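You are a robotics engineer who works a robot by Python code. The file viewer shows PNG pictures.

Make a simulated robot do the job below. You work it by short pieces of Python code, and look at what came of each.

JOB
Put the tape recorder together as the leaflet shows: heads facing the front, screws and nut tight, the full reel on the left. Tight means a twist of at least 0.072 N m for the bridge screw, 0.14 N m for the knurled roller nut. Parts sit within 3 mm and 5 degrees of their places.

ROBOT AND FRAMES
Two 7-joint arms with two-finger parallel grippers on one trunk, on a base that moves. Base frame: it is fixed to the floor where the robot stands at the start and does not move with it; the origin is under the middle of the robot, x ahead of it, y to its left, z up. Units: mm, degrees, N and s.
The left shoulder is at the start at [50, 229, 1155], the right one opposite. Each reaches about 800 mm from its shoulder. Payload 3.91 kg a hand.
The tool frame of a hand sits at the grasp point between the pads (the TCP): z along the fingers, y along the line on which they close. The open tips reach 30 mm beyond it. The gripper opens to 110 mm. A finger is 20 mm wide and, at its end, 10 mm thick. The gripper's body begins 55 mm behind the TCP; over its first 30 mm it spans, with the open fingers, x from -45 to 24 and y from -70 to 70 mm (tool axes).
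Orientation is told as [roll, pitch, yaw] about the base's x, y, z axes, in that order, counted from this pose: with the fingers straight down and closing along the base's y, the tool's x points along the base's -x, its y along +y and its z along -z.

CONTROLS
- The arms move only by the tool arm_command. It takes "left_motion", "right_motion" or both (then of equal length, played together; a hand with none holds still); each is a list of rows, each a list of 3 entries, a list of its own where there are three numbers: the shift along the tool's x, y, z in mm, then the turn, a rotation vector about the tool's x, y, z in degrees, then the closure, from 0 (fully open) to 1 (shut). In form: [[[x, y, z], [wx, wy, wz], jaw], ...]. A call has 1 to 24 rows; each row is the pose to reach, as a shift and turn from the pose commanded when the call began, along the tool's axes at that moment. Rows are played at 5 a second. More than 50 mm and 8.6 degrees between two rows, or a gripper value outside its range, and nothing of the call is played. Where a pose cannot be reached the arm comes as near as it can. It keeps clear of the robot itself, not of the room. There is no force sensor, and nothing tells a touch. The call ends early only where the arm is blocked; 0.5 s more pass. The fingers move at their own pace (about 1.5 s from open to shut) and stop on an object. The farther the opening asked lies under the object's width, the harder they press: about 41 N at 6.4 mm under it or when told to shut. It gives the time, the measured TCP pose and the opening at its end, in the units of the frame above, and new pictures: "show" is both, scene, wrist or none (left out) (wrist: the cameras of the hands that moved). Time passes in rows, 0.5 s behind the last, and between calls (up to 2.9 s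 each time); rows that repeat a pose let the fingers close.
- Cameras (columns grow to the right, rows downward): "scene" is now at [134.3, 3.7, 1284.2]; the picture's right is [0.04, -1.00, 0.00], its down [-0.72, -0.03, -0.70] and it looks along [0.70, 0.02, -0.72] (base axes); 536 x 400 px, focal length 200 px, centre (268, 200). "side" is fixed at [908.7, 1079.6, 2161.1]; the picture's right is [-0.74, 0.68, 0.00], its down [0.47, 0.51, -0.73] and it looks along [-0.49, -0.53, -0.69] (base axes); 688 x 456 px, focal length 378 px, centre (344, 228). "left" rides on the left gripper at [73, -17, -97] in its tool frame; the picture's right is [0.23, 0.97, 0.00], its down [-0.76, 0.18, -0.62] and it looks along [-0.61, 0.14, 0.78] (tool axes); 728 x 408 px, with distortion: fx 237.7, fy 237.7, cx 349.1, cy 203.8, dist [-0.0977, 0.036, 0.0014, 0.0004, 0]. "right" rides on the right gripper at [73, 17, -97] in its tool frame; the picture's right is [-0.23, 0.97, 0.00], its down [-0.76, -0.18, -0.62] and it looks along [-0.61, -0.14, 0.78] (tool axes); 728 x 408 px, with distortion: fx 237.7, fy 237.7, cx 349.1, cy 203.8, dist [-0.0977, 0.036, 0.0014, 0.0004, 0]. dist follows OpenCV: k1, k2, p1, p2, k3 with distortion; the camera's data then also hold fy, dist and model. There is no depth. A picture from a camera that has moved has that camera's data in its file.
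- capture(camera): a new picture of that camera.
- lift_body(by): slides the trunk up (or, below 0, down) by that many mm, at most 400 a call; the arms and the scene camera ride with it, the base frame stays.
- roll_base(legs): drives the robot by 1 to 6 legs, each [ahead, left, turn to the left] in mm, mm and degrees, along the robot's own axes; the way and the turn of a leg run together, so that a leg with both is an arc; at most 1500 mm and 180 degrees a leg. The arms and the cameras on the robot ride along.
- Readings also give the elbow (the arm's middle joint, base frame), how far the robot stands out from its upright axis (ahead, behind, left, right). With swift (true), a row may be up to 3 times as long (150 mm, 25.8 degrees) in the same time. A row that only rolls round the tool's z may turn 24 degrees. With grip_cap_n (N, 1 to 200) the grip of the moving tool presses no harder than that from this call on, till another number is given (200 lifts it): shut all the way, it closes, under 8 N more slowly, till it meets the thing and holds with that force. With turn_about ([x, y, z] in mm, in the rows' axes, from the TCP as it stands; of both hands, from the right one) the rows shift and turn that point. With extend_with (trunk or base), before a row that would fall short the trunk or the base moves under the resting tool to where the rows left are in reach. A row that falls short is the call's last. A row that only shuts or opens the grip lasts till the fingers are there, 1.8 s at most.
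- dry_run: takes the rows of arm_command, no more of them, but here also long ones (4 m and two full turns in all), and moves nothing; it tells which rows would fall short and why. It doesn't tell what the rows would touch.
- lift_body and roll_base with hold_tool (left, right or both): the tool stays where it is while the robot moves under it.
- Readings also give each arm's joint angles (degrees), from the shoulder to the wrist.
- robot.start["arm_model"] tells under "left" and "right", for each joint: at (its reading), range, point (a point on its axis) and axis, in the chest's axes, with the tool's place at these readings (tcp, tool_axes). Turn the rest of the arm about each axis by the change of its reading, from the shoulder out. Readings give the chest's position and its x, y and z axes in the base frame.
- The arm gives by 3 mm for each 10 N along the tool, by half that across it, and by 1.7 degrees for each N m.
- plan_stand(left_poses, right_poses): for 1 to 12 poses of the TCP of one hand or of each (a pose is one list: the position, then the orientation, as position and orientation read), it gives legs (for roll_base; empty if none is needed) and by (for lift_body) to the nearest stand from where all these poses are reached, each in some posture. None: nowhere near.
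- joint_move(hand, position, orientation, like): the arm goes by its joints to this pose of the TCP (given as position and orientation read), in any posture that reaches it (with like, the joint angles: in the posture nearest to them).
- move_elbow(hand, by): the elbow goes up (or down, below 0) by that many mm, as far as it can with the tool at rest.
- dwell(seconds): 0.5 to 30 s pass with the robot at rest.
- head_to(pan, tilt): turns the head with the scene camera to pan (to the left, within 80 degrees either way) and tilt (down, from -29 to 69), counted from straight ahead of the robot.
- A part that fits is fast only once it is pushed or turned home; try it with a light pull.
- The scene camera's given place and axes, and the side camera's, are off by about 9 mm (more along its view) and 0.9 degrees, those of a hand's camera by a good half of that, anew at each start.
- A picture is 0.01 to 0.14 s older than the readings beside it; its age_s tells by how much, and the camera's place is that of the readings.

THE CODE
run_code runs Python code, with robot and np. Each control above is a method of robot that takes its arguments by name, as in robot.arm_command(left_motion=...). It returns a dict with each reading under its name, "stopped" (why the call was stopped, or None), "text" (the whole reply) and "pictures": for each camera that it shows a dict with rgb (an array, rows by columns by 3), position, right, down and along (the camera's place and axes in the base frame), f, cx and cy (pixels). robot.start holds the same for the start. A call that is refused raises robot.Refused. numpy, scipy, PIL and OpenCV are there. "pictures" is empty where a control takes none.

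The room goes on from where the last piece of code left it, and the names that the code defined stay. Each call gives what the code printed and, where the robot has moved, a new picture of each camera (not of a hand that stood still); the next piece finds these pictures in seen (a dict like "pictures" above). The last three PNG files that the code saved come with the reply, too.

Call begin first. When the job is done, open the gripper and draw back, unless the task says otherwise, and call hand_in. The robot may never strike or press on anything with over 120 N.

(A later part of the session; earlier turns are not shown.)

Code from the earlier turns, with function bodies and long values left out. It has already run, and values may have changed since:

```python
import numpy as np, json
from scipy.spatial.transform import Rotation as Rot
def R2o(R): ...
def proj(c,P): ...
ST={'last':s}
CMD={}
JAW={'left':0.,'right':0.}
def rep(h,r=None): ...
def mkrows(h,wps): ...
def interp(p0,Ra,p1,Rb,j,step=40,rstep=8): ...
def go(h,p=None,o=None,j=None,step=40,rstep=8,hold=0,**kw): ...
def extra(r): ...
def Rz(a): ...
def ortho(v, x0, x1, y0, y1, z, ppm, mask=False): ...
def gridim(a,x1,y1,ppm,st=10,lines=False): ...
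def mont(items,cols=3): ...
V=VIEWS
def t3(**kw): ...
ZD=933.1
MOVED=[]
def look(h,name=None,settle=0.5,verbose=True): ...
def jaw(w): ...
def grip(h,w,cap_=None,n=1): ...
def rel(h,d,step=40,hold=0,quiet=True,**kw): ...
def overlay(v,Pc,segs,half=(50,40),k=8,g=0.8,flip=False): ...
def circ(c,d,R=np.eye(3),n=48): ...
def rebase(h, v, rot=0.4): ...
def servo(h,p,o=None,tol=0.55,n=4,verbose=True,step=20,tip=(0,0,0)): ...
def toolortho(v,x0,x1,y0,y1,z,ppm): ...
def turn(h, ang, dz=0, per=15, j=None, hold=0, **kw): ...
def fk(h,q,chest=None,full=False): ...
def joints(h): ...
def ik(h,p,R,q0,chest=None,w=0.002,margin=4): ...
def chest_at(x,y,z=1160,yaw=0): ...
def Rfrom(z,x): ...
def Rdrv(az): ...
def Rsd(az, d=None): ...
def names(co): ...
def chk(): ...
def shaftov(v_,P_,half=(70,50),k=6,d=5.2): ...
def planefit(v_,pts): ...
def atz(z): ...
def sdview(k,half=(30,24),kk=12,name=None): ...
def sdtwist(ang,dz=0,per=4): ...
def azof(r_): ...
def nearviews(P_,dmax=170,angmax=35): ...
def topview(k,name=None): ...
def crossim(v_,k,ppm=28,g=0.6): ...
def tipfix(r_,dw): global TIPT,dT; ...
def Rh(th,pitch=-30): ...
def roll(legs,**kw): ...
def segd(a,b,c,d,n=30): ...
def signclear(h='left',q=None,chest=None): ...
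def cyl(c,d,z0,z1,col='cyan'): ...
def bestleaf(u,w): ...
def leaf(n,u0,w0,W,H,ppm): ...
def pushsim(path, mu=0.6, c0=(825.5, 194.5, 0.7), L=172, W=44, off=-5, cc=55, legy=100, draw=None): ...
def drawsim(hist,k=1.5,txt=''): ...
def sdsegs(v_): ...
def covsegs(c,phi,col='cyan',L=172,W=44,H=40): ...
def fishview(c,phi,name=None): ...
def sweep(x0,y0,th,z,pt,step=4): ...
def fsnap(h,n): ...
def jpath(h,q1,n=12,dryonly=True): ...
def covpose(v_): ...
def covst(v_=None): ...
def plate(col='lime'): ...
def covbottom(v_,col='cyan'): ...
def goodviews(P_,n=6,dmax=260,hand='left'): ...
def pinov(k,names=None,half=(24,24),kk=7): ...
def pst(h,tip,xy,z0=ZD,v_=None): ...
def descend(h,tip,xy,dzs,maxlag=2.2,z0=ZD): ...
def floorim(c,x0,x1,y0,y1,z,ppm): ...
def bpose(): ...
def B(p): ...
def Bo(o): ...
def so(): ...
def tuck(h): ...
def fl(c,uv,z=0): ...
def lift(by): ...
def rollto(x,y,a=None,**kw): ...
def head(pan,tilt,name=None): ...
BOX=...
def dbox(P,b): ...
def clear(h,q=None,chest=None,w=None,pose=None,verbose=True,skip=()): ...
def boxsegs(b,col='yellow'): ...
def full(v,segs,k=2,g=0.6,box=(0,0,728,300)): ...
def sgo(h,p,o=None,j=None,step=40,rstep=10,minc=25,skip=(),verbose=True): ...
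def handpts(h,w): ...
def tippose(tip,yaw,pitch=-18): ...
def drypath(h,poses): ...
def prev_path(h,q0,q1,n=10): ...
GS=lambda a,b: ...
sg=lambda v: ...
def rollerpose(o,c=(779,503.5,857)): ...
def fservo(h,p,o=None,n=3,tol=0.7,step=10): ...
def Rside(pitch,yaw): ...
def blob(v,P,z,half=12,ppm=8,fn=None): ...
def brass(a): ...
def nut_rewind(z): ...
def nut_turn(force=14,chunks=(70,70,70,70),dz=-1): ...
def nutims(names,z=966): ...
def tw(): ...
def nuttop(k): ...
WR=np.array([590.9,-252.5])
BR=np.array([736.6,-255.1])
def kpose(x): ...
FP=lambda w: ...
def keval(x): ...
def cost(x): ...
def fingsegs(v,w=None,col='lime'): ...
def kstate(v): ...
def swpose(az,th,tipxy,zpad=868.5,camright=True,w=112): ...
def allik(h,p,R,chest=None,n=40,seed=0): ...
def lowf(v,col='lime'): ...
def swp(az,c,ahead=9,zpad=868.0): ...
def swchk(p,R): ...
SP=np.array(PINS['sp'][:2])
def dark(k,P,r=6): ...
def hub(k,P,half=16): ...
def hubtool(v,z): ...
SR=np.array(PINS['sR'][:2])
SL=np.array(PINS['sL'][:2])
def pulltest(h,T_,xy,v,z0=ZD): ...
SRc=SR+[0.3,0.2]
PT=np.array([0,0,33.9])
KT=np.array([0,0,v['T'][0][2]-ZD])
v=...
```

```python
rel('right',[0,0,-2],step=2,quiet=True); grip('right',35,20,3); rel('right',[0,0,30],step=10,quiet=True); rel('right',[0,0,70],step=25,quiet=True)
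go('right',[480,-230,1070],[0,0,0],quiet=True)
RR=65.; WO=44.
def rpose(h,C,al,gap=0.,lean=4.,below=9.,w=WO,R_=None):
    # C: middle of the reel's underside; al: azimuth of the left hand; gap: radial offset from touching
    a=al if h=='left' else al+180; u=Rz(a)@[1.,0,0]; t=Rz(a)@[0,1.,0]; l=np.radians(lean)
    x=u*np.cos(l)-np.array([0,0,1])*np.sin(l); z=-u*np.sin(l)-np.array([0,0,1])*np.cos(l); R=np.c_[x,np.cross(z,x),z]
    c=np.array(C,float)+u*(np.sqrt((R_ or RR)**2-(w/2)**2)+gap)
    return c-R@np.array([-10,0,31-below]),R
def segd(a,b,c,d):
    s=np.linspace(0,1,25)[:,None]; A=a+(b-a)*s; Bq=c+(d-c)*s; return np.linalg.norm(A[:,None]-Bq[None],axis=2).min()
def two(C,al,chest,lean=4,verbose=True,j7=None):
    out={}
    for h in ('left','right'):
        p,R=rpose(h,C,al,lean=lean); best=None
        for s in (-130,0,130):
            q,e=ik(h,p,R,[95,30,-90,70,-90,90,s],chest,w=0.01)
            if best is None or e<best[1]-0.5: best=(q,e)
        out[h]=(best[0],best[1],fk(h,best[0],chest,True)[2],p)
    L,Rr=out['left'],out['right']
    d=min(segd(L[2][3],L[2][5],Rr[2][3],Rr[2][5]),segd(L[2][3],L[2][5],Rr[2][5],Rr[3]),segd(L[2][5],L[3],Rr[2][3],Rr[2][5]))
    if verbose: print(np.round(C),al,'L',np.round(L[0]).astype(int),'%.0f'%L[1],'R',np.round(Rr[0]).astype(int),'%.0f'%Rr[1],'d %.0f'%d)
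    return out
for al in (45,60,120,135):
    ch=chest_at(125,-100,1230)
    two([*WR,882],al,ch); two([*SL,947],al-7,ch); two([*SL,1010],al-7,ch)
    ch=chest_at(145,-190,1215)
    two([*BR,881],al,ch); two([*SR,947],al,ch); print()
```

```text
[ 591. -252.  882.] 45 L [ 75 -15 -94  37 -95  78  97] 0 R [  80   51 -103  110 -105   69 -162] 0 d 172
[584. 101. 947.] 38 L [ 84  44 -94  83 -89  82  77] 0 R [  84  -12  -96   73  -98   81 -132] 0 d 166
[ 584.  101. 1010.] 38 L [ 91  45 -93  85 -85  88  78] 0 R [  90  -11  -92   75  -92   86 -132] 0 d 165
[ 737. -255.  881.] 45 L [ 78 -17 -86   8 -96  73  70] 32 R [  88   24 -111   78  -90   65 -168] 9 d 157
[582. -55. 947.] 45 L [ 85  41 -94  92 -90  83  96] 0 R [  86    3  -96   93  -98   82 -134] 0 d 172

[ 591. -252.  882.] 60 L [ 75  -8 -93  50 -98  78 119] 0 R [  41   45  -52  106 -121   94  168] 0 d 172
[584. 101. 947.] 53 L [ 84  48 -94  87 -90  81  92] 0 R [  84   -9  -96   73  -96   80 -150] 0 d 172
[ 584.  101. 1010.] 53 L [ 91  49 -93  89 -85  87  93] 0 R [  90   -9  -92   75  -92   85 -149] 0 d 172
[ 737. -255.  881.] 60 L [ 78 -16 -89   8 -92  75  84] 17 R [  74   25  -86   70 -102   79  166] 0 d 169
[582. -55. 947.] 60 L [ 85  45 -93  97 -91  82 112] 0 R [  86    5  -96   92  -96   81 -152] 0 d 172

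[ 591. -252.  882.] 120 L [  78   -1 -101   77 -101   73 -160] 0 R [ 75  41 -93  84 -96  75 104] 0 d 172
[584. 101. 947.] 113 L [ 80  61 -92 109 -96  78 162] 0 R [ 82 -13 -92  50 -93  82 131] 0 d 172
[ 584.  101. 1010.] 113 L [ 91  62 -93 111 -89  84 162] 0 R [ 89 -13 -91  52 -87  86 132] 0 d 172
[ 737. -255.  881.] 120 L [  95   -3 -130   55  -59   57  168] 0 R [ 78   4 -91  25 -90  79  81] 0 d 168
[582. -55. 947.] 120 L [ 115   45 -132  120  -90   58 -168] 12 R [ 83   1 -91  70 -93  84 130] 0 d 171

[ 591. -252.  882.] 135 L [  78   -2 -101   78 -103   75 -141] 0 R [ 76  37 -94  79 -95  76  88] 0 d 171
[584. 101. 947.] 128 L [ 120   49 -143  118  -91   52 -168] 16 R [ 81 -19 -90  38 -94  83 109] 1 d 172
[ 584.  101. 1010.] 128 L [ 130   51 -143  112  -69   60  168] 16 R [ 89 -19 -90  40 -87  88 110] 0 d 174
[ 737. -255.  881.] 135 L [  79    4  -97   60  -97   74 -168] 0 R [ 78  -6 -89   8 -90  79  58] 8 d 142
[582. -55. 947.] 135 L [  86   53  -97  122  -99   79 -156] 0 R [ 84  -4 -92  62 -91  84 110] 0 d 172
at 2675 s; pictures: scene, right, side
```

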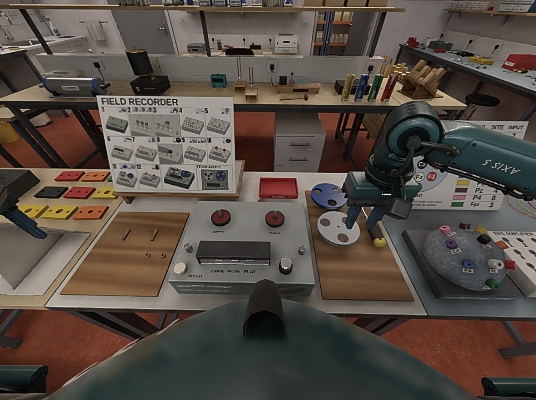

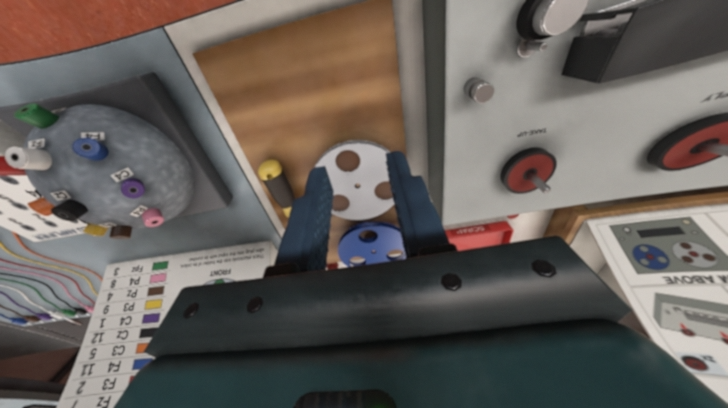

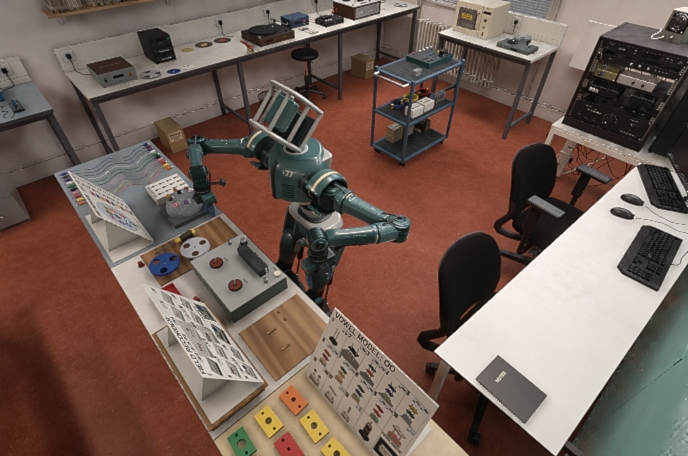

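```python
for bx in (40,70):
    two([*WR,882],90,chest_at(bx,-252,1215)); two([*SL,947],83,chest_at(bx,101,1230)); two([*SL,1010],83,chest_at(bx,101,1230))
two([*BR,881],90,chest_at(135,-255,1215)); two([*BR,881],90,chest_at(150,-255,1215))
rollto(55,-60,0)
b,_=bpose(); print(b)
go('right',[b[0]+530,b[1]-170,1080],[0,0,0],j=jaw(42),quiet=True)
go('left',[b[0]+530,b[1]+170,1080],[0,0,80],j=jaw(42),quiet=True)
turn('right',-270,per=20); turn('left',190,per=20)
for h in ('left','right'): rep(h); print(joints(h)); clear(h)
```

```text
[ 591. -252.  882.] 90 L [ 76  17 -90  65 -98  78 139] 0 R [ 76  17 -90  65 -98  78 139] 0 d 172
[584. 101. 947.] 83 L [ 82  17 -91  67 -92  81 133] 0 R [ 81  20 -89  74 -96  82 151] 0 d 172
[ 584.  101. 1010.] 83 L [ 90  18 -92  69 -86  85 134] 0 R [ 90  21 -92  76 -88  85 152] 0 d 172
[ 591. -252.  882.] 90 L [  74   21  -88   75 -101   80  145] 0 R [  74   21  -88   75 -101   80  145] 0 d 172
[584. 101. 947.] 83 L [ 82  21 -90  77 -94  82 139] 0 R [ 80  24 -88  84 -98  83 157] 0 d 172
[ 584.  101. 1010.] 83 L [ 90  22 -92  79 -87  85 140] 0 R [ 90  24 -92  85 -88  85 158] 0 d 172
[ 737. -255.  881.] 90 L [ 78   7 -91  42 -93  77 126] 0 R [ 78   7 -91  43 -93  77 126] 0 d 172
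[ 737. -255.  881.] 90 L [ 78  10 -91  50 -94  77 130] 0 R [ 78  10 -91  51 -94  77 130] 0 d 172
None []
stands out [418.0, 295.0, 596.0, 532.0] base [55.3, -59.0, -0.1] chest [57.9, -59.0, 1225.6]
[ 55.3 -59.    0. ]
left t=2687.5 p=[ 585.1  110.6 1078.8] o=[ -0.2  -0.1 -90. ] open=42.2 err=[-0.2 -0.4 -1.2] rerr=[-0.1  0.2 -0. ] stop=None
[ 84.1  33.1 -74.2  83.3 -96.2 101.8 139.1]
  clear [(71, 'fing', 'spL'), (101, 'fing', 'platSL'), (103, 'fing', 'cover'), (114, 'fing', 'deck'), (115, 'fing', 'guideL'), (117, 'fing', 'leaf0')] elbow [ 378.  321. 1209.]
right t=2687.5 p=[ 587.2 -226.6 1080.5] o=[-0.2 -0.1 89.8] open=42.0 err=[1.9 2.4 0.5] rerr=[ 0.1 -0.2 -0.2] stop=None
[ 84.   31.5 -73.7  82.2 -97.1 102.2 139.2]
  clear [(139, 'fing', 'deck'), (145, 'fing', 'guideR'), (156, 'fing', 'wreel'), (167, 'fing', 'breel'), (169, 'fing', 'platSR'), (173, 'fing', 'spR')] elbow [ 379. -436. 1209.]
at 2687 s; pictures: scene, right, left, side
```

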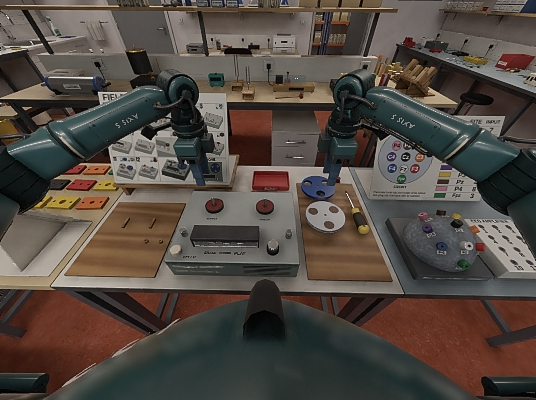

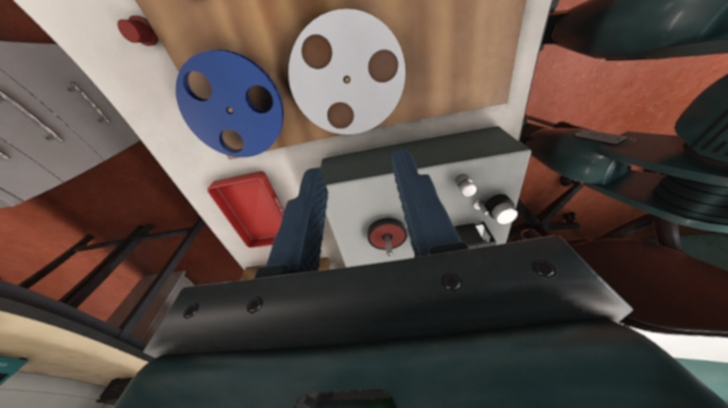

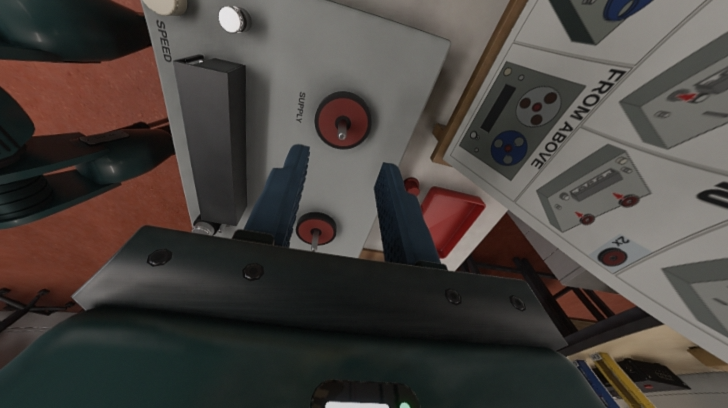

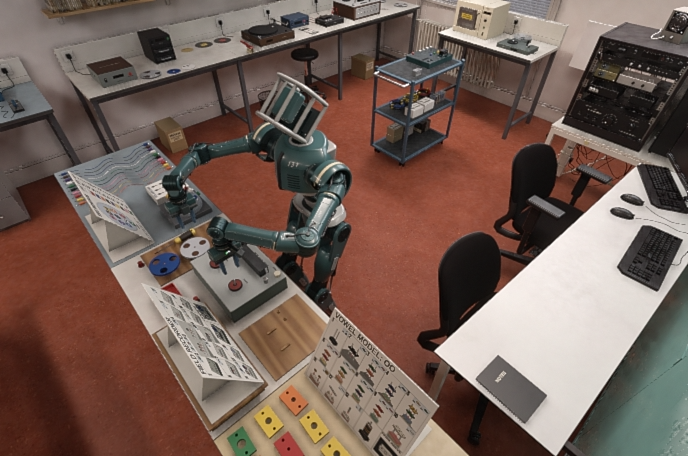

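```python
v=look('right','rw0'); v2=look('left','rw1')
gridim(ortho(v,515,815,-330,-175,892,5),815,-175,5,10).rotate(0).save('a.png')
HS=('left','right')
def play2(wl,wr,**kw):
    r=None
    for i in range(0,len(wl),24):
        a,b_=wl[i:i+24],wr[i:i+24]
        r=robot.arm_command(left_motion=mkrows('left',a),right_motion=mkrows('right',b_),**kw); ST['last']=r
        for h,w in (('left',a),('right',b_)): CMD[h]=[np.array(w[-1][0],float),w[-1][1]]; JAW[h]=w[-1][2]
        ex=extra(r)
        if ex: print('EXTRA',ex)
        if r['stopped'] or any('short' in e for e in ex): rep('left'); rep('right'); raise RuntimeError('stopped: '+str(r['stopped']))
    return r
def go2(PL_,PR_,j=None,step=20,rstep=4,**kw):
    n=1
    for h,(p,R) in zip(HS,(PL_,PR_)): n=max(n,len(interp(CMD[h][0],CMD[h][1],np.array(p,float),R,0,step,rstep)))
    W=[]
    for h,(p,R) in zip(HS,(PL_,PR_)):
        p0,Ra=CMD[h]; rv=Rot.from_matrix(Ra.T@R).as_rotvec(); W.append([(p0+(np.array(p)-p0)*k/n,Ra@Rot.from_rotvec(rv*k/n).as_matrix(),JAW[h] if j is None else j) for k in range(1,n+1)])
    return play2(*W,**kw)
def rel2(d,sq=0.,step=10,**kw):
    # both hands shift by d; sq>0 moves each hand that much toward the other
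    u=CMD['left'][0]-CMD['right'][0]; u[2]=0; u/=np.linalg.norm(u)
    return go2((CMD['left'][0]+d-u*sq,CMD['left'][1]),(CMD['right'][0]+d+u*sq,CMD['right'][1]),step=step,**kw)
def rgo(C,al,gap,**kw): return go2(rpose('left',C,al,gap),rpose('right',C,al,gap),**kw)
for h in HS: rebase(h,V['rw1' if h=='left' else 'rw0'],rot=0.0)
C=np.array([b[0]+530,b[1],1058])
rgo(C,90,30,step=25); rgo(C,90,5,step=8); rgo(C,90,-6,step=4)
for h in HS: rep(h); print(joints(h))
rgo(C,90,8,step=8)
```

```text
rw0: 4 feats (4 ok), 0 labels []; tcp [ 586.99 -227.15 1080.46] o [-0.1  -0.08 89.82] d=[-0.38 -0.16  0.07  0.01  0.05 -0.01] sd=[0.45 0.43 0.66] vs cmd [1.69 1.85 0.46]
rw1: 238 feats (147 ok), 4 labels [0.1 0.1 0.1 0. ]; tcp [ 585.03  110.88 1079.07] o [ -0.22  -0.13 -90.18] d=[ 0.3  -0.03  0.26  0.08  0.08  0.01] sd=[0.18 0.13 0.08] vs cmd [-0.27 -0.12 -0.93]
left t=2692.1 p=[ 586.7    8.4 1079.5] o=[  0.3  -3.7 -89.8] open=42.2 err=[1.4  0.73 0.25] rerr=[ 0.3  -0.3   0.22] stop=None
[ 84.3  19.7 -74.2  77.3 -96.6  99.  146.8]
right t=2692.1 p=[ 584.8 -126.1 1079.2] o=[-0.1 -3.8 90.2] open=42.0 err=[-0.5  -0.43 -0.05] rerr=[-0.2  -0.1   0.19] stop=None
[ 84.   18.6 -73.6  76.8 -96.9  99.5 146.2]
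at 2693 s; pictures: scene, right, left, side, a.png
```

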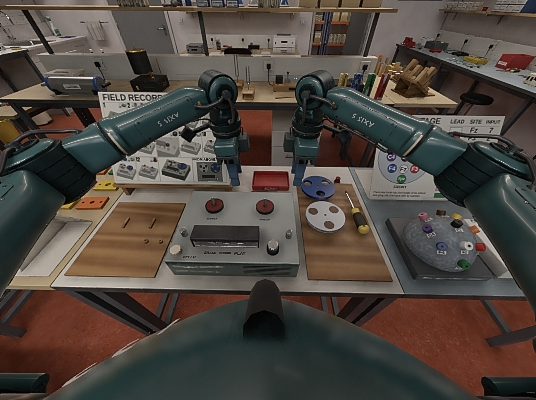

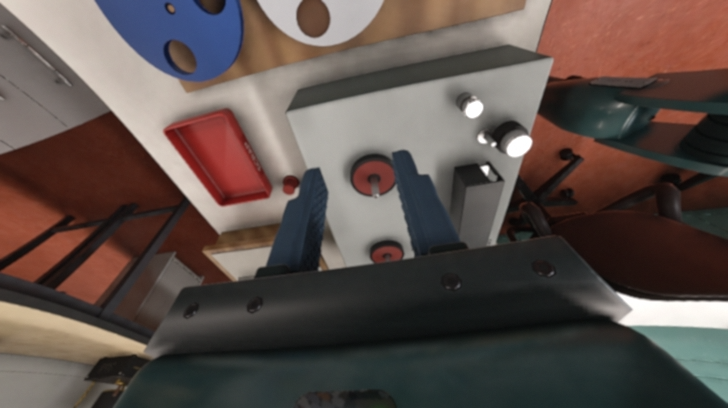

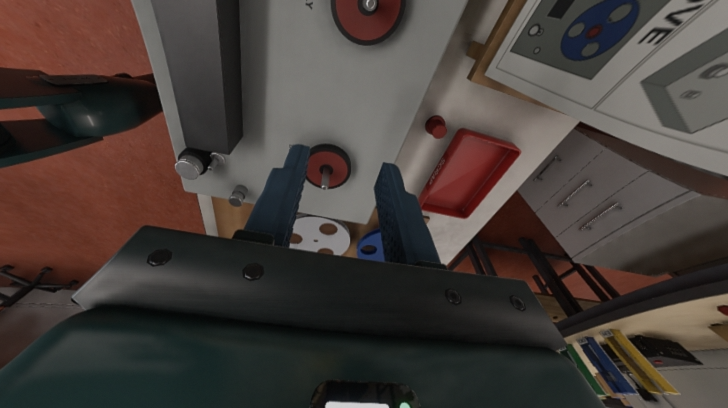

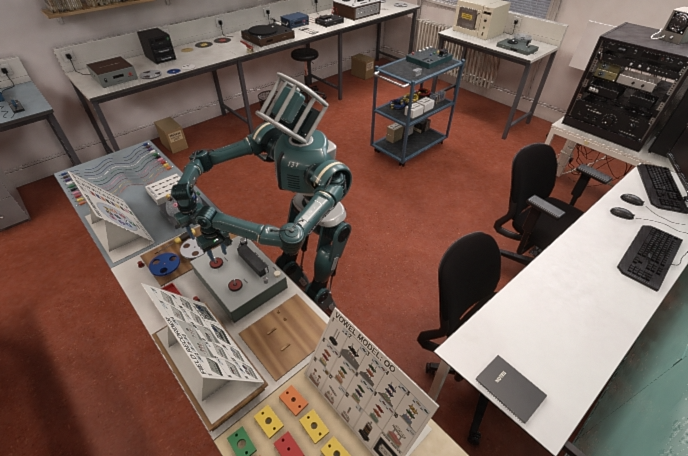

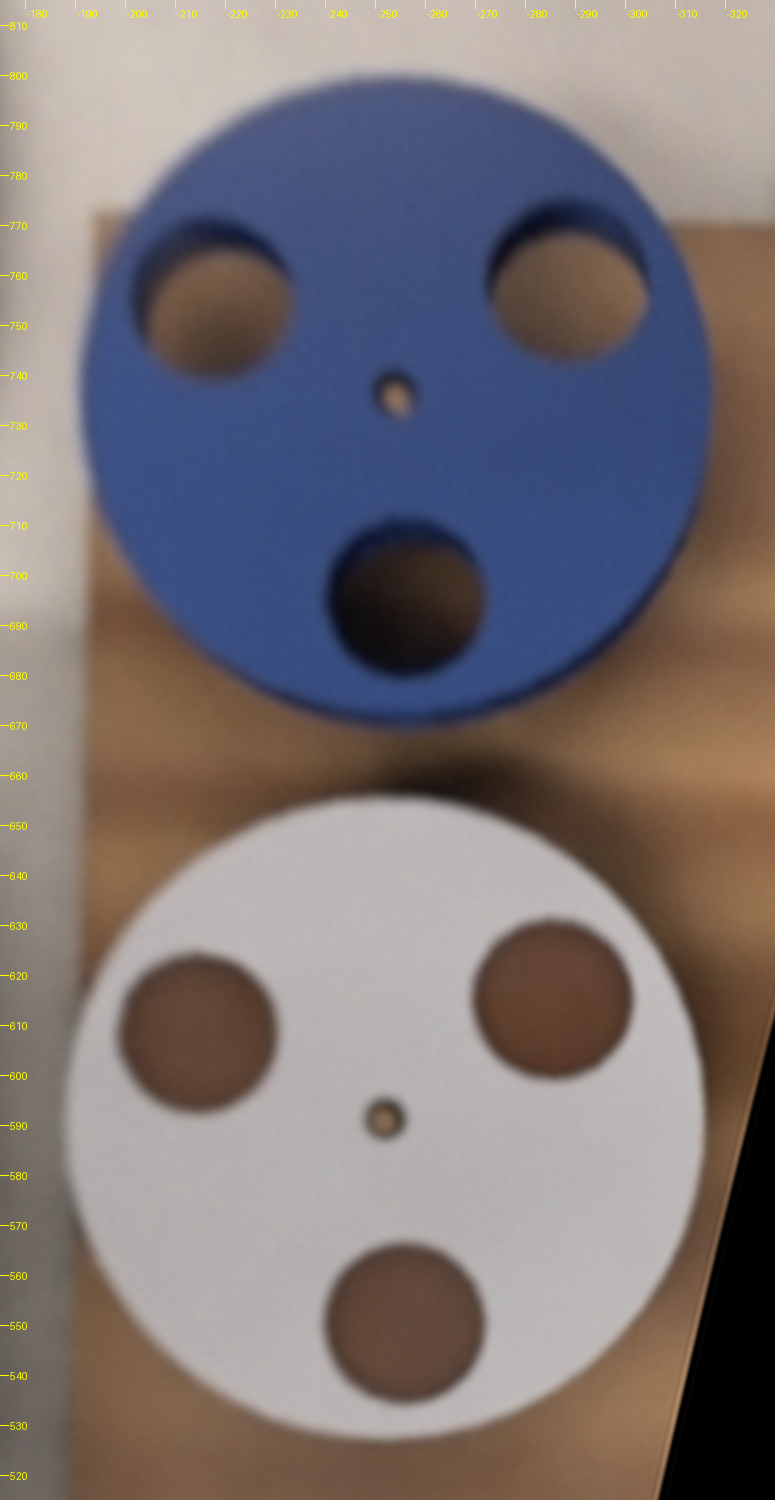

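```python
RR=63.75; WR=np.array([591.2,-252.3]); BR=np.array([736.4,-254.6])
rollto(55,-252,0)
for h in HS: print(h,CMD[h][0],R2o(CMD[h][1]))
C=np.array([*WR,882.])
rgo(C+[0,0,120],93,9,step=25); 
rgo(C+[0,0,35],93,9,step=20)
for h in HS: clear(h)
vl=look('left','wl0'); vr=look('right','wr0')
def rims(v,C,al0=185.4):
    s=cyl(C[:2],2*RR,C[2],C[2]+10.3)+[(circ([C[0],C[1],C[2]+10.3],8.5),'yellow')]
    for k in range(3):
        a=np.radians(al0+120*k); s.append((circ([C[0]+41*np.cos(a),C[1]+41*np.sin(a),C[2]+10.3],32),'yellow'))
    return s
def rov(v,C,al0=185.4,half=(90,65),k=4):
    p,R=v['T']; return overlay(v,p+R@[-20,0,22],rims(v,C,al0)+fingsegs(v,v['open']+2),half=half,k=k,g=0.8,flip=True)
mont([rov(vl,C),rov(vr,C)],2).save('a.png')
```

```text
None []
stands out [586.0, 295.0, 397.0, 390.0] base [57.5, -249.5, -0.2] chest [56.0, -250.3, 1230.7]
left [ 586.2 -167.1 1078.5] [  0.3  -3.8 -89.8]
right [ 586.  -329.5 1079.2] [-0.1 -3.8 90.2]
  clear [(16, 'fing', 'wreel'), (21, 'fing', 'deck'), (42, 'cam', 'spR'), (48, 'body', 'guideR'), (51, 'fing', 'boardR'), (57, 'fing', 'ours')] elbow [ 391.   68. 1142.]
  clear [(15, 'fing', 'wreel'), (18, 'fing', 'sdrv'), (49, 'fing', 'boardR'), (52, 'fing', 'breel'), (56, 'fing', 'ours'), (66, 'cam', 'eeghead')] elbow [ 391. -566. 1142.]
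wl0: 4 feats (2 ok), 0 labels []; tcp [ 586.15 -173.46  939.01] o [ -0.14  -3.91 -86.84] d=[ 0.   -0.14 -0.03  0.01  0.01  0.02] sd=[0.69 0.67 0.68] vs cmd [-0.84 -1.39  0.76]
wr0: 2 feats (2 ok), 0 labels []; tcp [ 594.67 -333.8   937.79] o [-0.07 -3.9  93.2 ] d=[-0.19 -0.36 -0.44 -0.02  0.    0.01] sd=[0.38 0.59 0.53] vs cmd [-0.74 -1.26 -0.46]
at 2699 s; pictures: scene, right, left, side, a.png
```

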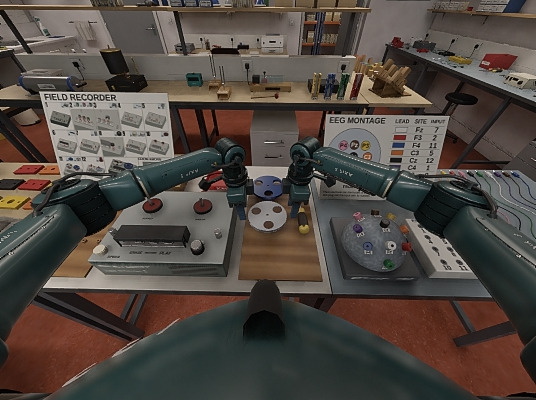

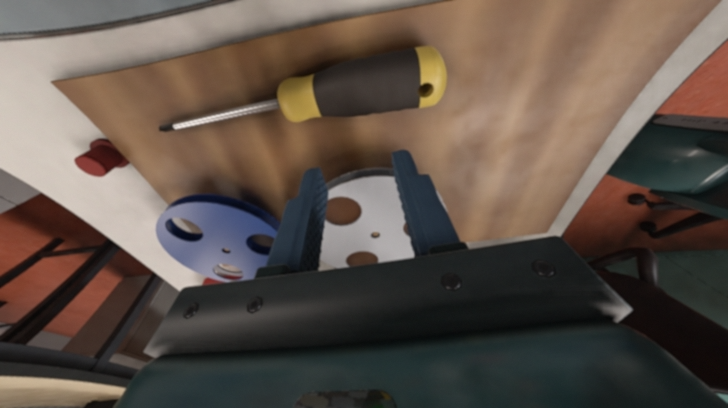

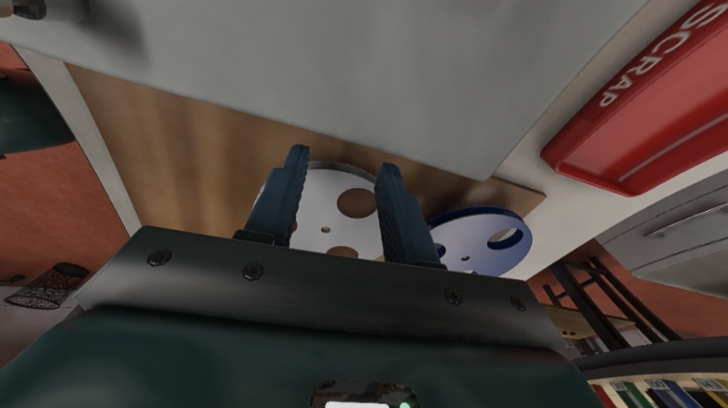

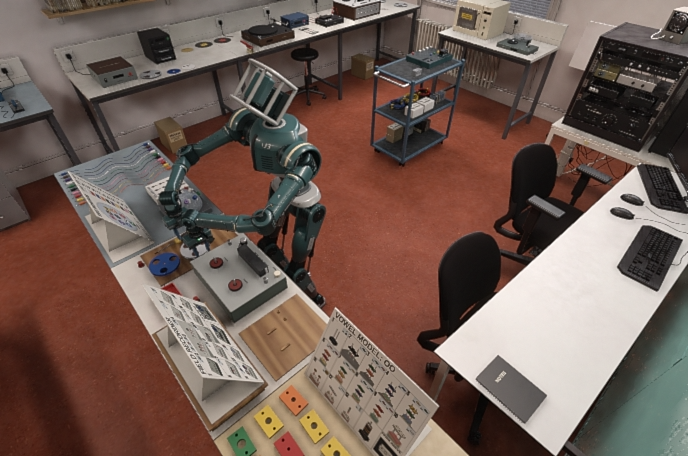

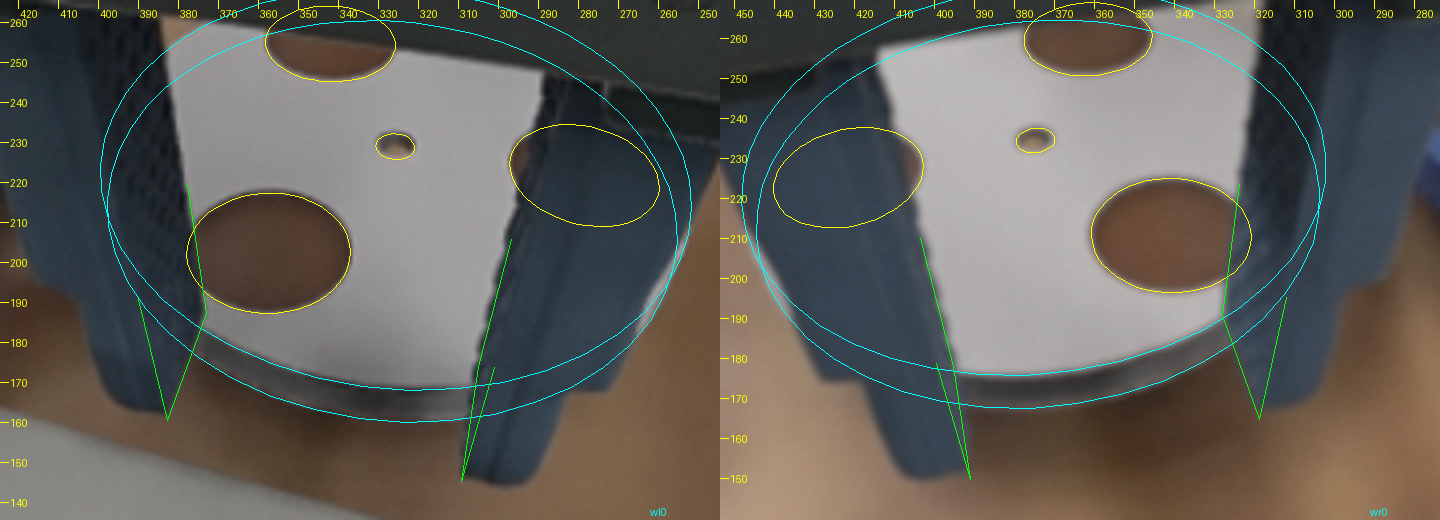

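```python
for h,v in (('left',vl),('right',vr)): rebase(h,v,rot=0.0)
rgo(C+[0,0,18],93,6,step=8); rgo(C,93,5,step=5)
def rstate(C,al,names=None,al0=185.4,pic=True):
    vs=[look(h,verbose=False) for h in HS]; u=Rz(al)@[1,0,0]; t=Rz(al)@[0,1,0]
    for h,v in zip(HS,vs):
        p,R=rpose(h,C,al); sg=1 if h=='left' else -1; e=v['T'][0]-p; lag=v['T'][0]-CMD[h][0]
        print(f" {h:5s} {v['name']} gap {sg*e@u:5.2f} tang {e@t:5.2f} z {e[2]:5.2f} | lag out {sg*lag@u:5.2f} tang {lag@t:5.2f} z {lag[2]:5.2f} | rerr {np.round(Rot.from_matrix(v['T'][1]@CMD[h][1].T).as_rotvec(degrees=True),2)} open {v['open']} sd {np.round(v.get('sd',np.ones(3))[:3],2)}")
    if pic: mont([rov(v,C,al0) for v in vs],2).save('a.png')
    return vs
vs=rstate(C,93)
for h in HS: clear(h)
```

```text
left  l1722 gap  5.56 tang -0.89 z  0.73 | lag out  0.56 tang -0.89 z  0.73 | rerr [0.13 0.18 0.08] open 42.2 sd [1. 1. 1.]
 right r1723 gap  4.87 tang -0.74 z  0.74 | lag out -0.13 tang -0.74 z  0.74 | rerr [-0.1   0.1   0.21] open 42.0 sd [1. 1. 1.]
  clear [(0, 'fing', 'wreel'), (16, 'fing', 'boardR'), (19, 'cam', 'spR'), (22, 'fing', 'ours'), (22, 'fing', 'deck'), (23, 'body', 'deck')] elbow [ 388.   60. 1126.]
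  clear [(-3, 'fing', 'wreel'), (15, 'fing', 'boardR'), (17, 'fing', 'sdrv'), (23, 'fing', 'ours'), (45, 'fing', 'breel'), (46, 'cam', 'eeghead')] elbow [ 389. -555. 1127.]
at 2702 s; pictures: scene, right, left, side, a.png
```

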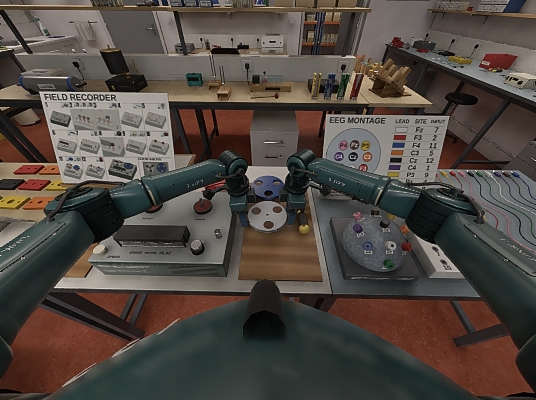

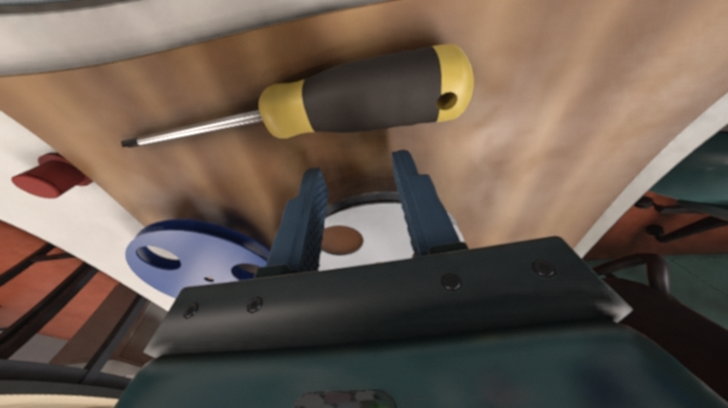

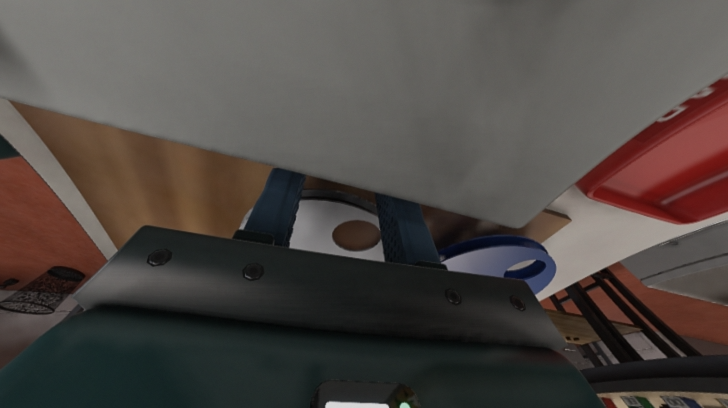

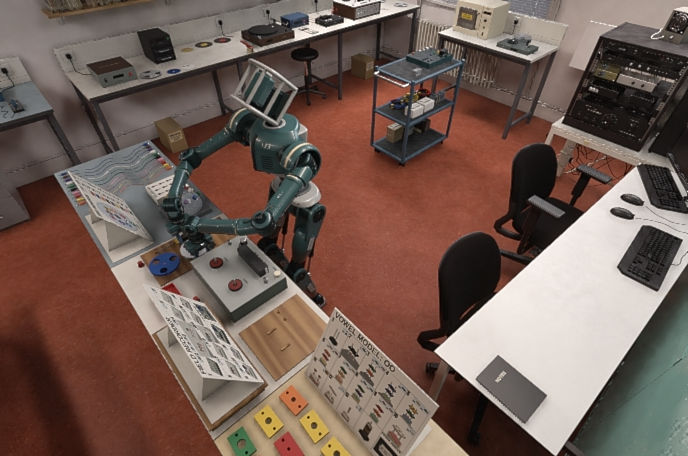

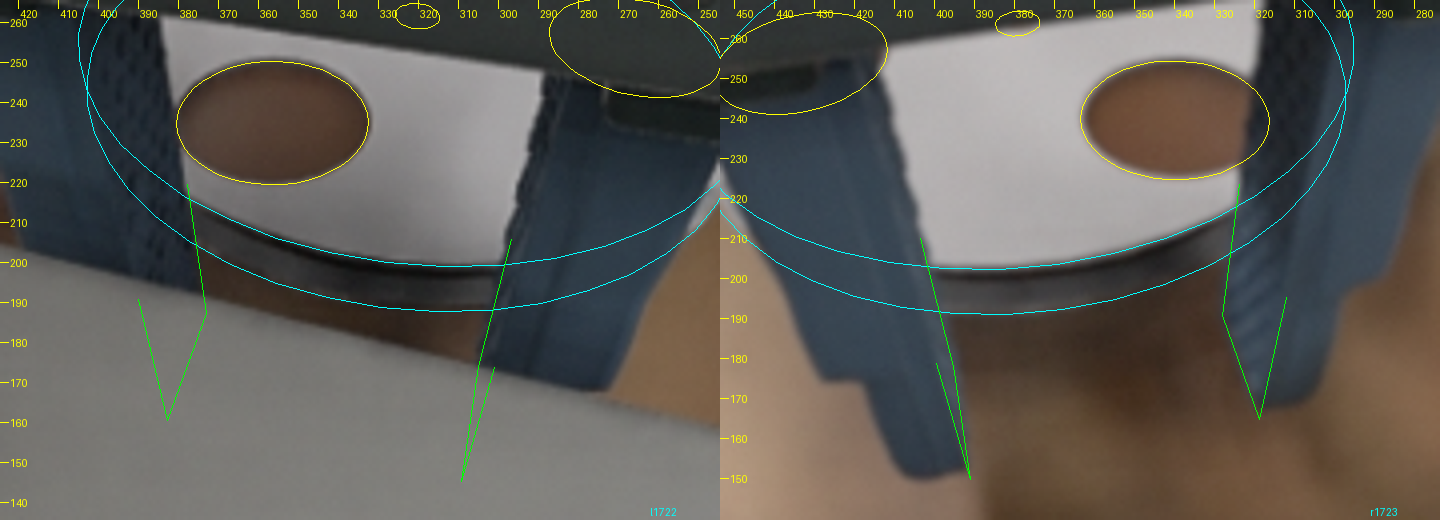

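```python
for h,v in zip(HS,vs): rebase(h,v,rot=0.0)
rgo(C+[0,0,-0.4],93,3,step=3,grip_cap_n=200); vs=rstate(C,93,pic=False)
for s in (2,2,1,1):
    rel2(np.zeros(3),sq=s,step=2); vs=rstate(C,93)
```

```text
left  l1724 gap  3.97 tang -1.10 z -0.57 | lag out  0.97 tang -1.10 z -0.17 | rerr [ 0.11 -0.41 -0.37] open 42.2 sd [0.7  0.7  0.69]
 right r1725 gap  2.77 tang -0.64 z  0.25 | lag out -0.23 tang -0.64 z  0.65 | rerr [ 0.27  0.01 -0.35] open 42.0 sd [1. 1. 1.]
 left  l1726 gap -0.00 tang -0.28 z -0.98 | lag out -1.00 tang -0.28 z -0.58 | rerr [ 0.11 -0.39 -0.33] open 42.2 sd [0.7  0.7  0.69]
 right r1727 gap  1.07 tang -0.36 z -0.96 | lag out  0.07 tang -0.36 z -0.56 | rerr [ 0.36  0.03 -0.4 ] open 42.0 sd [1. 1. 1.]
 left  l1728 gap -1.35 tang -0.41 z -1.10 | lag out -0.35 tang -0.41 z -0.70 | rerr [ 0.13 -0.43 -0.33] open 42.2 sd [1. 1. 1.]
 right r1729 gap -1.12 tang -0.14 z -0.74 | lag out -0.12 tang -0.14 z -0.34 | rerr [ 0.44  0.04 -0.26] open 42.0 sd [1. 1. 1.]
 left  l1730 gap -1.49 tang  0.08 z -1.40 | lag out  0.51 tang  0.08 z -1.00 | rerr [ 0.21 -0.42 -0.43] open 42.2 sd [1. 1. 1.]
 right r1731 gap -2.01 tang  0.85 z -0.97 | lag out -0.01 tang  0.85 z -0.57 | rerr [ 0.26  0.05 -0.37] open 41.9 sd [1. 1. 1.]
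 left  l1732 gap -0.79 tang  0.14 z -1.27 | lag out  2.21 tang  0.14 z -0.87 | rerr [ 0.24 -0.34 -0.44] open 42.5 sd [0.7  0.7  0.69]
 right r1733 gap -2.16 tang  0.72 z -0.96 | lag out  0.84 tang  0.72 z -0.56 | rerr [ 0.18  0.05 -0.35] open 41.9 sd [1. 1. 1.]
at 2710 s; pictures: scene, right, left, side, a.png
```

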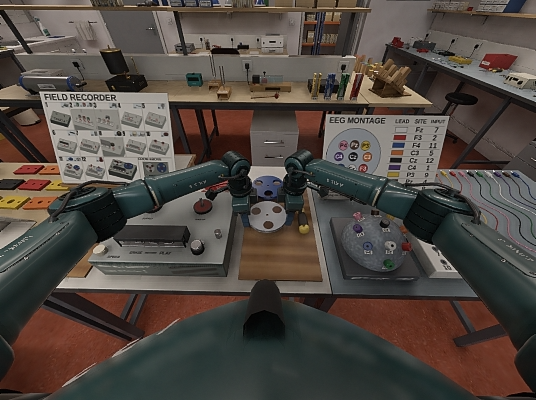

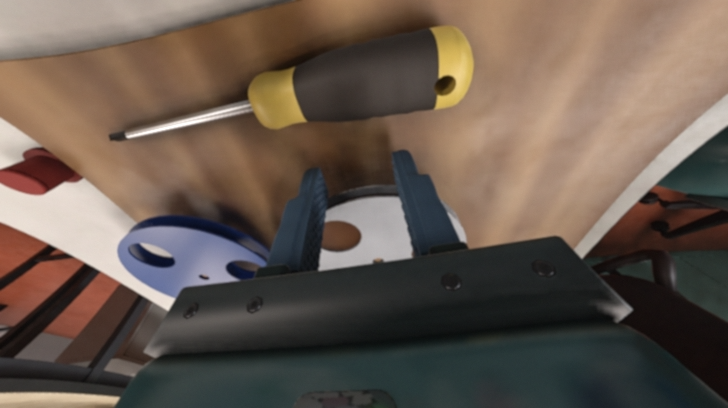

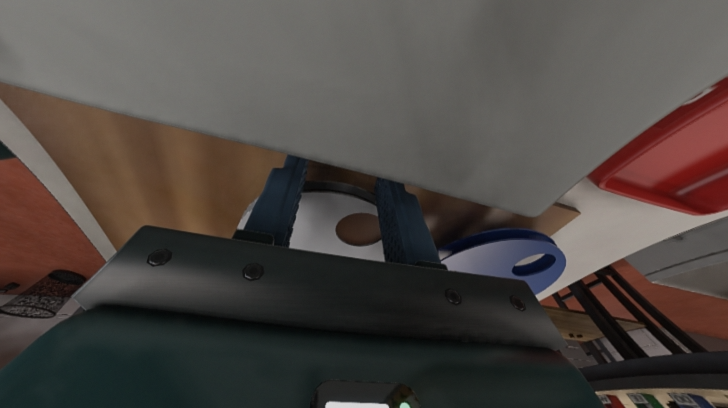

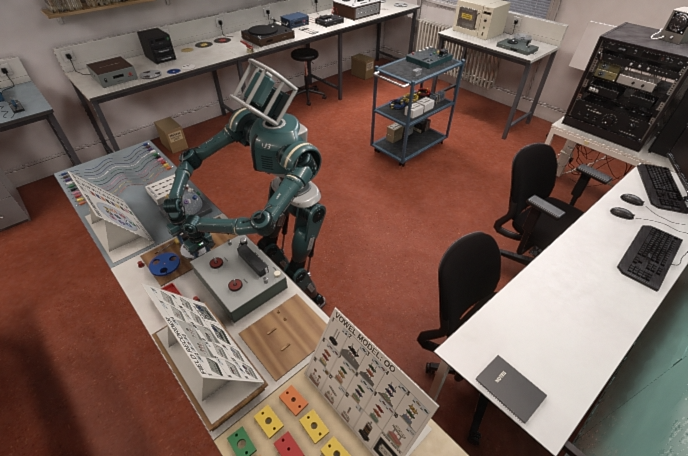

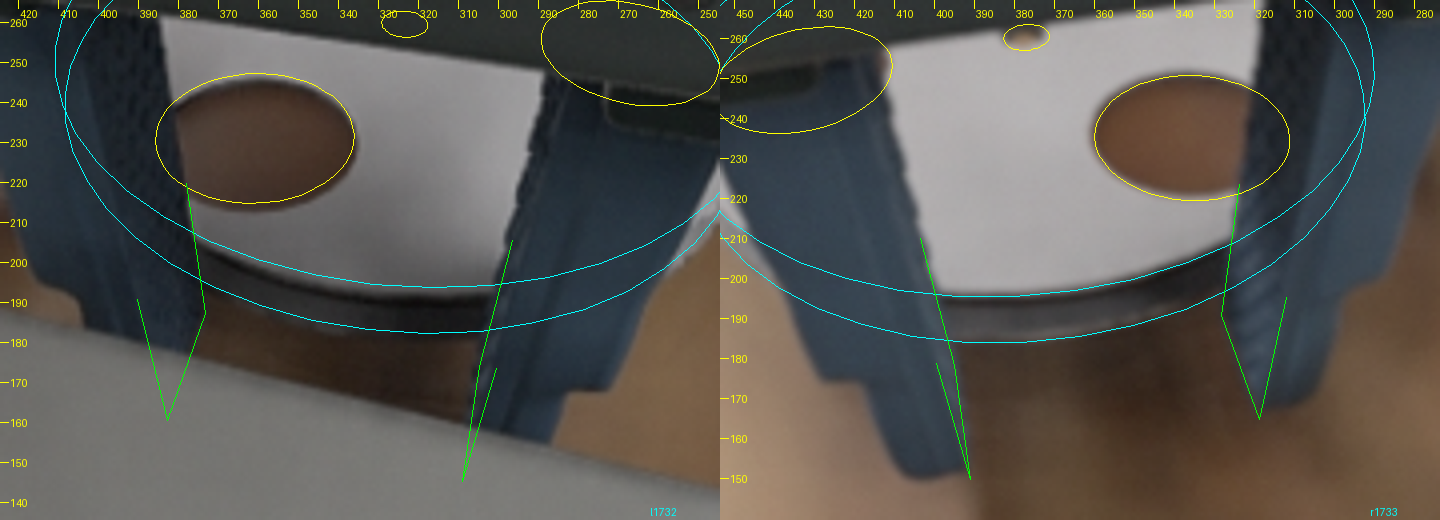

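```python
for s in (1,1):
    rel2(np.zeros(3),sq=s,step=2); vs=rstate(C,93,pic=False)
v0=vs
rel2(np.array([0,0,4.]),step=1.5); vs=rstate(C+[0,0,4],93)
def inhand(vs,z=12):
    return [toolortho(v,-60,10,-40,40,z,7) for v in vs]
mont(inhand(v0)+inhand(vs),2).save('b.png')
```

```text
left  l1734 gap -1.23 tang -0.73 z -1.58 | lag out  2.77 tang -0.73 z -1.18 | rerr [ 0.38 -0.23 -0.49] open 42.5 sd [1. 1. 1.]
 right r1735 gap -3.25 tang  0.35 z -1.35 | lag out  0.75 tang  0.35 z -0.95 | rerr [ 0.11 -0.05 -0.42] open 41.9 sd [1. 1. 1.]
 left  l1736 gap -1.35 tang -0.61 z -1.80 | lag out  3.65 tang -0.61 z -1.40 | rerr [ 0.54 -0.26 -0.48] open 42.5 sd [1. 1. 1.]
 right r1737 gap -3.01 tang  0.04 z -0.53 | lag out  1.99 tang  0.04 z -0.13 | rerr [ 0.01 -0.01 -0.36] open 41.9 sd [1. 1. 1.]
 left  l1738 gap -1.95 tang  0.37 z -3.54 | lag out  3.05 tang  0.37 z -3.14 | rerr [ 0.66 -0.33 -0.53] open 42.5 sd [1. 1. 1.]
 right r1739 gap -2.70 tang  1.05 z -1.68 | lag out  2.30 tang  1.05 z -1.28 | rerr [-0.09 -0.04 -0.36] open 41.9 sd [1. 1. 1.]
at 2715 s; pictures: scene, right, side, a.png, b.png
```

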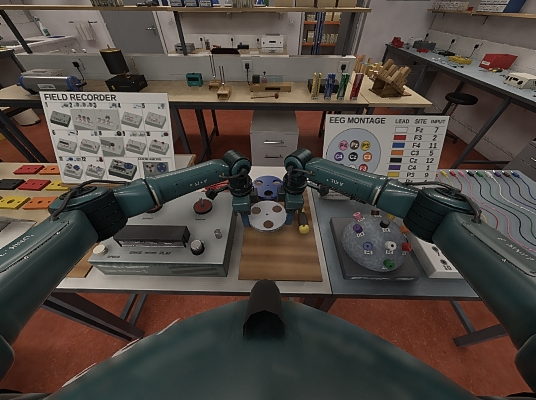

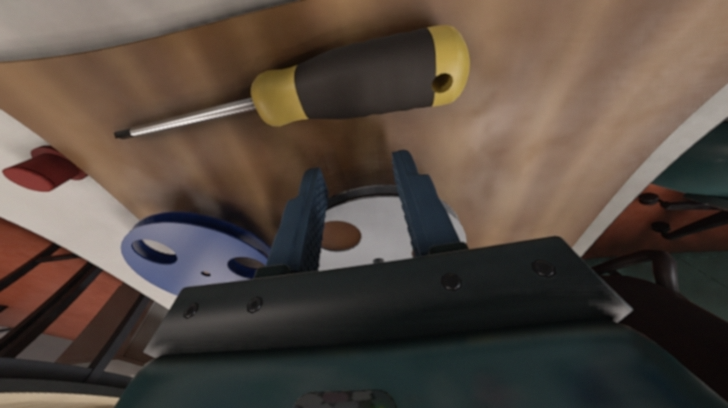

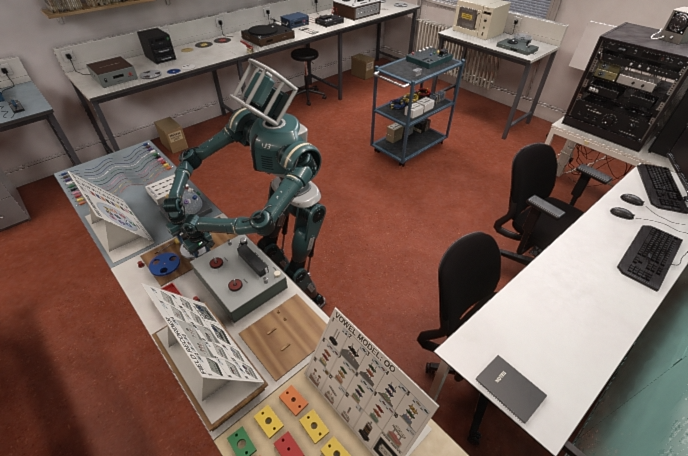

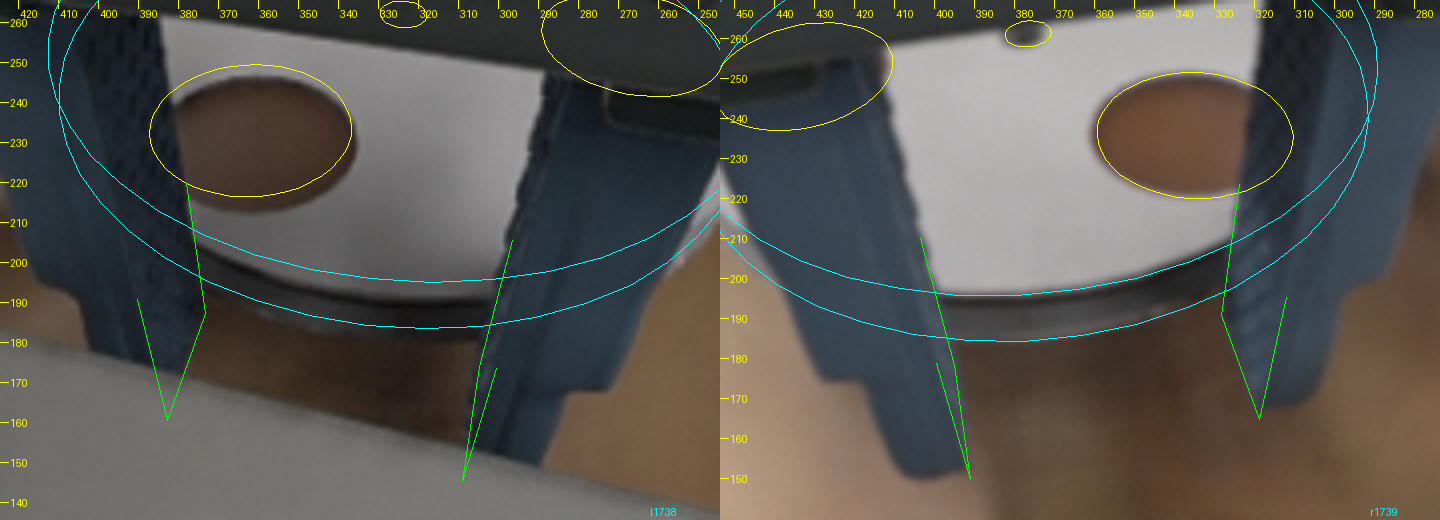

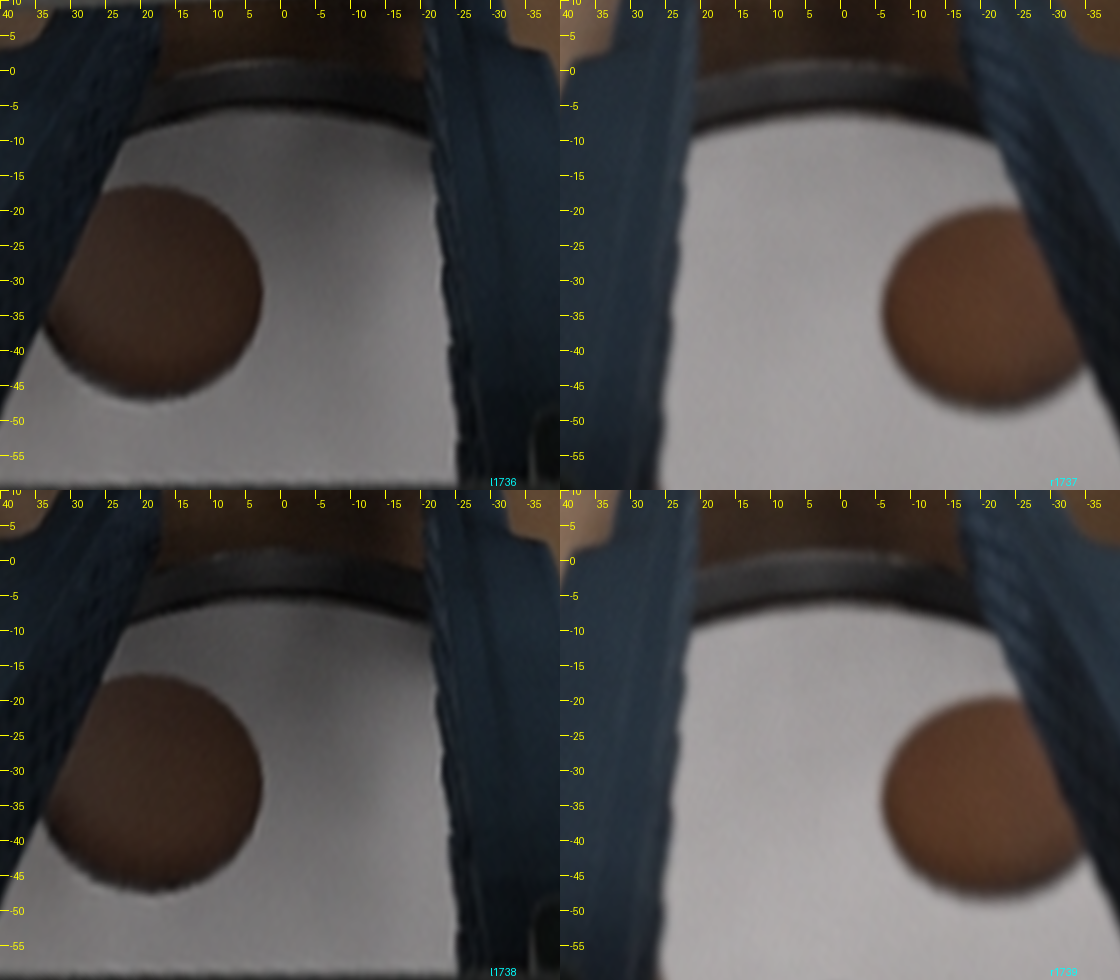

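```python
rel2(np.array([0,0,6.]),step=1.5); vs=rstate(C+[0,0,10],93,pic=False); a=inhand(vs)
rel2(np.array([0,0,12.]),step=2); vs=rstate(C+[0,0,22],93)
mont(a+inhand(vs),2).save('b.png')
```

```text
left  l1740 gap -1.66 tang -0.35 z -2.06 | lag out  3.34 tang -0.35 z -1.66 | rerr [ 0.54 -0.31 -0.43] open 42.5 sd [0.6  0.3  0.51]
 right r1741 gap -2.97 tang -0.06 z -2.97 | lag out  2.03 tang -0.06 z -2.57 | rerr [-0.1   0.03 -0.28] open 41.9 sd [1. 1. 1.]
 left  l1742 gap -3.10 tang -1.75 z -1.66 | lag out  1.90 tang -1.75 z -1.26 | rerr [ 0.57 -0.34 -0.52] open 42.5 sd [0.6  0.35 0.55]
 right r1743 gap -2.76 tang -0.16 z -1.04 | lag out  2.24 tang -0.16 z -0.64 | rerr [-0.1  -0.03 -0.32] open 41.9 sd [1. 1. 1.]
at 2720 s; pictures: scene, right, left, side, a.png, b.png
```

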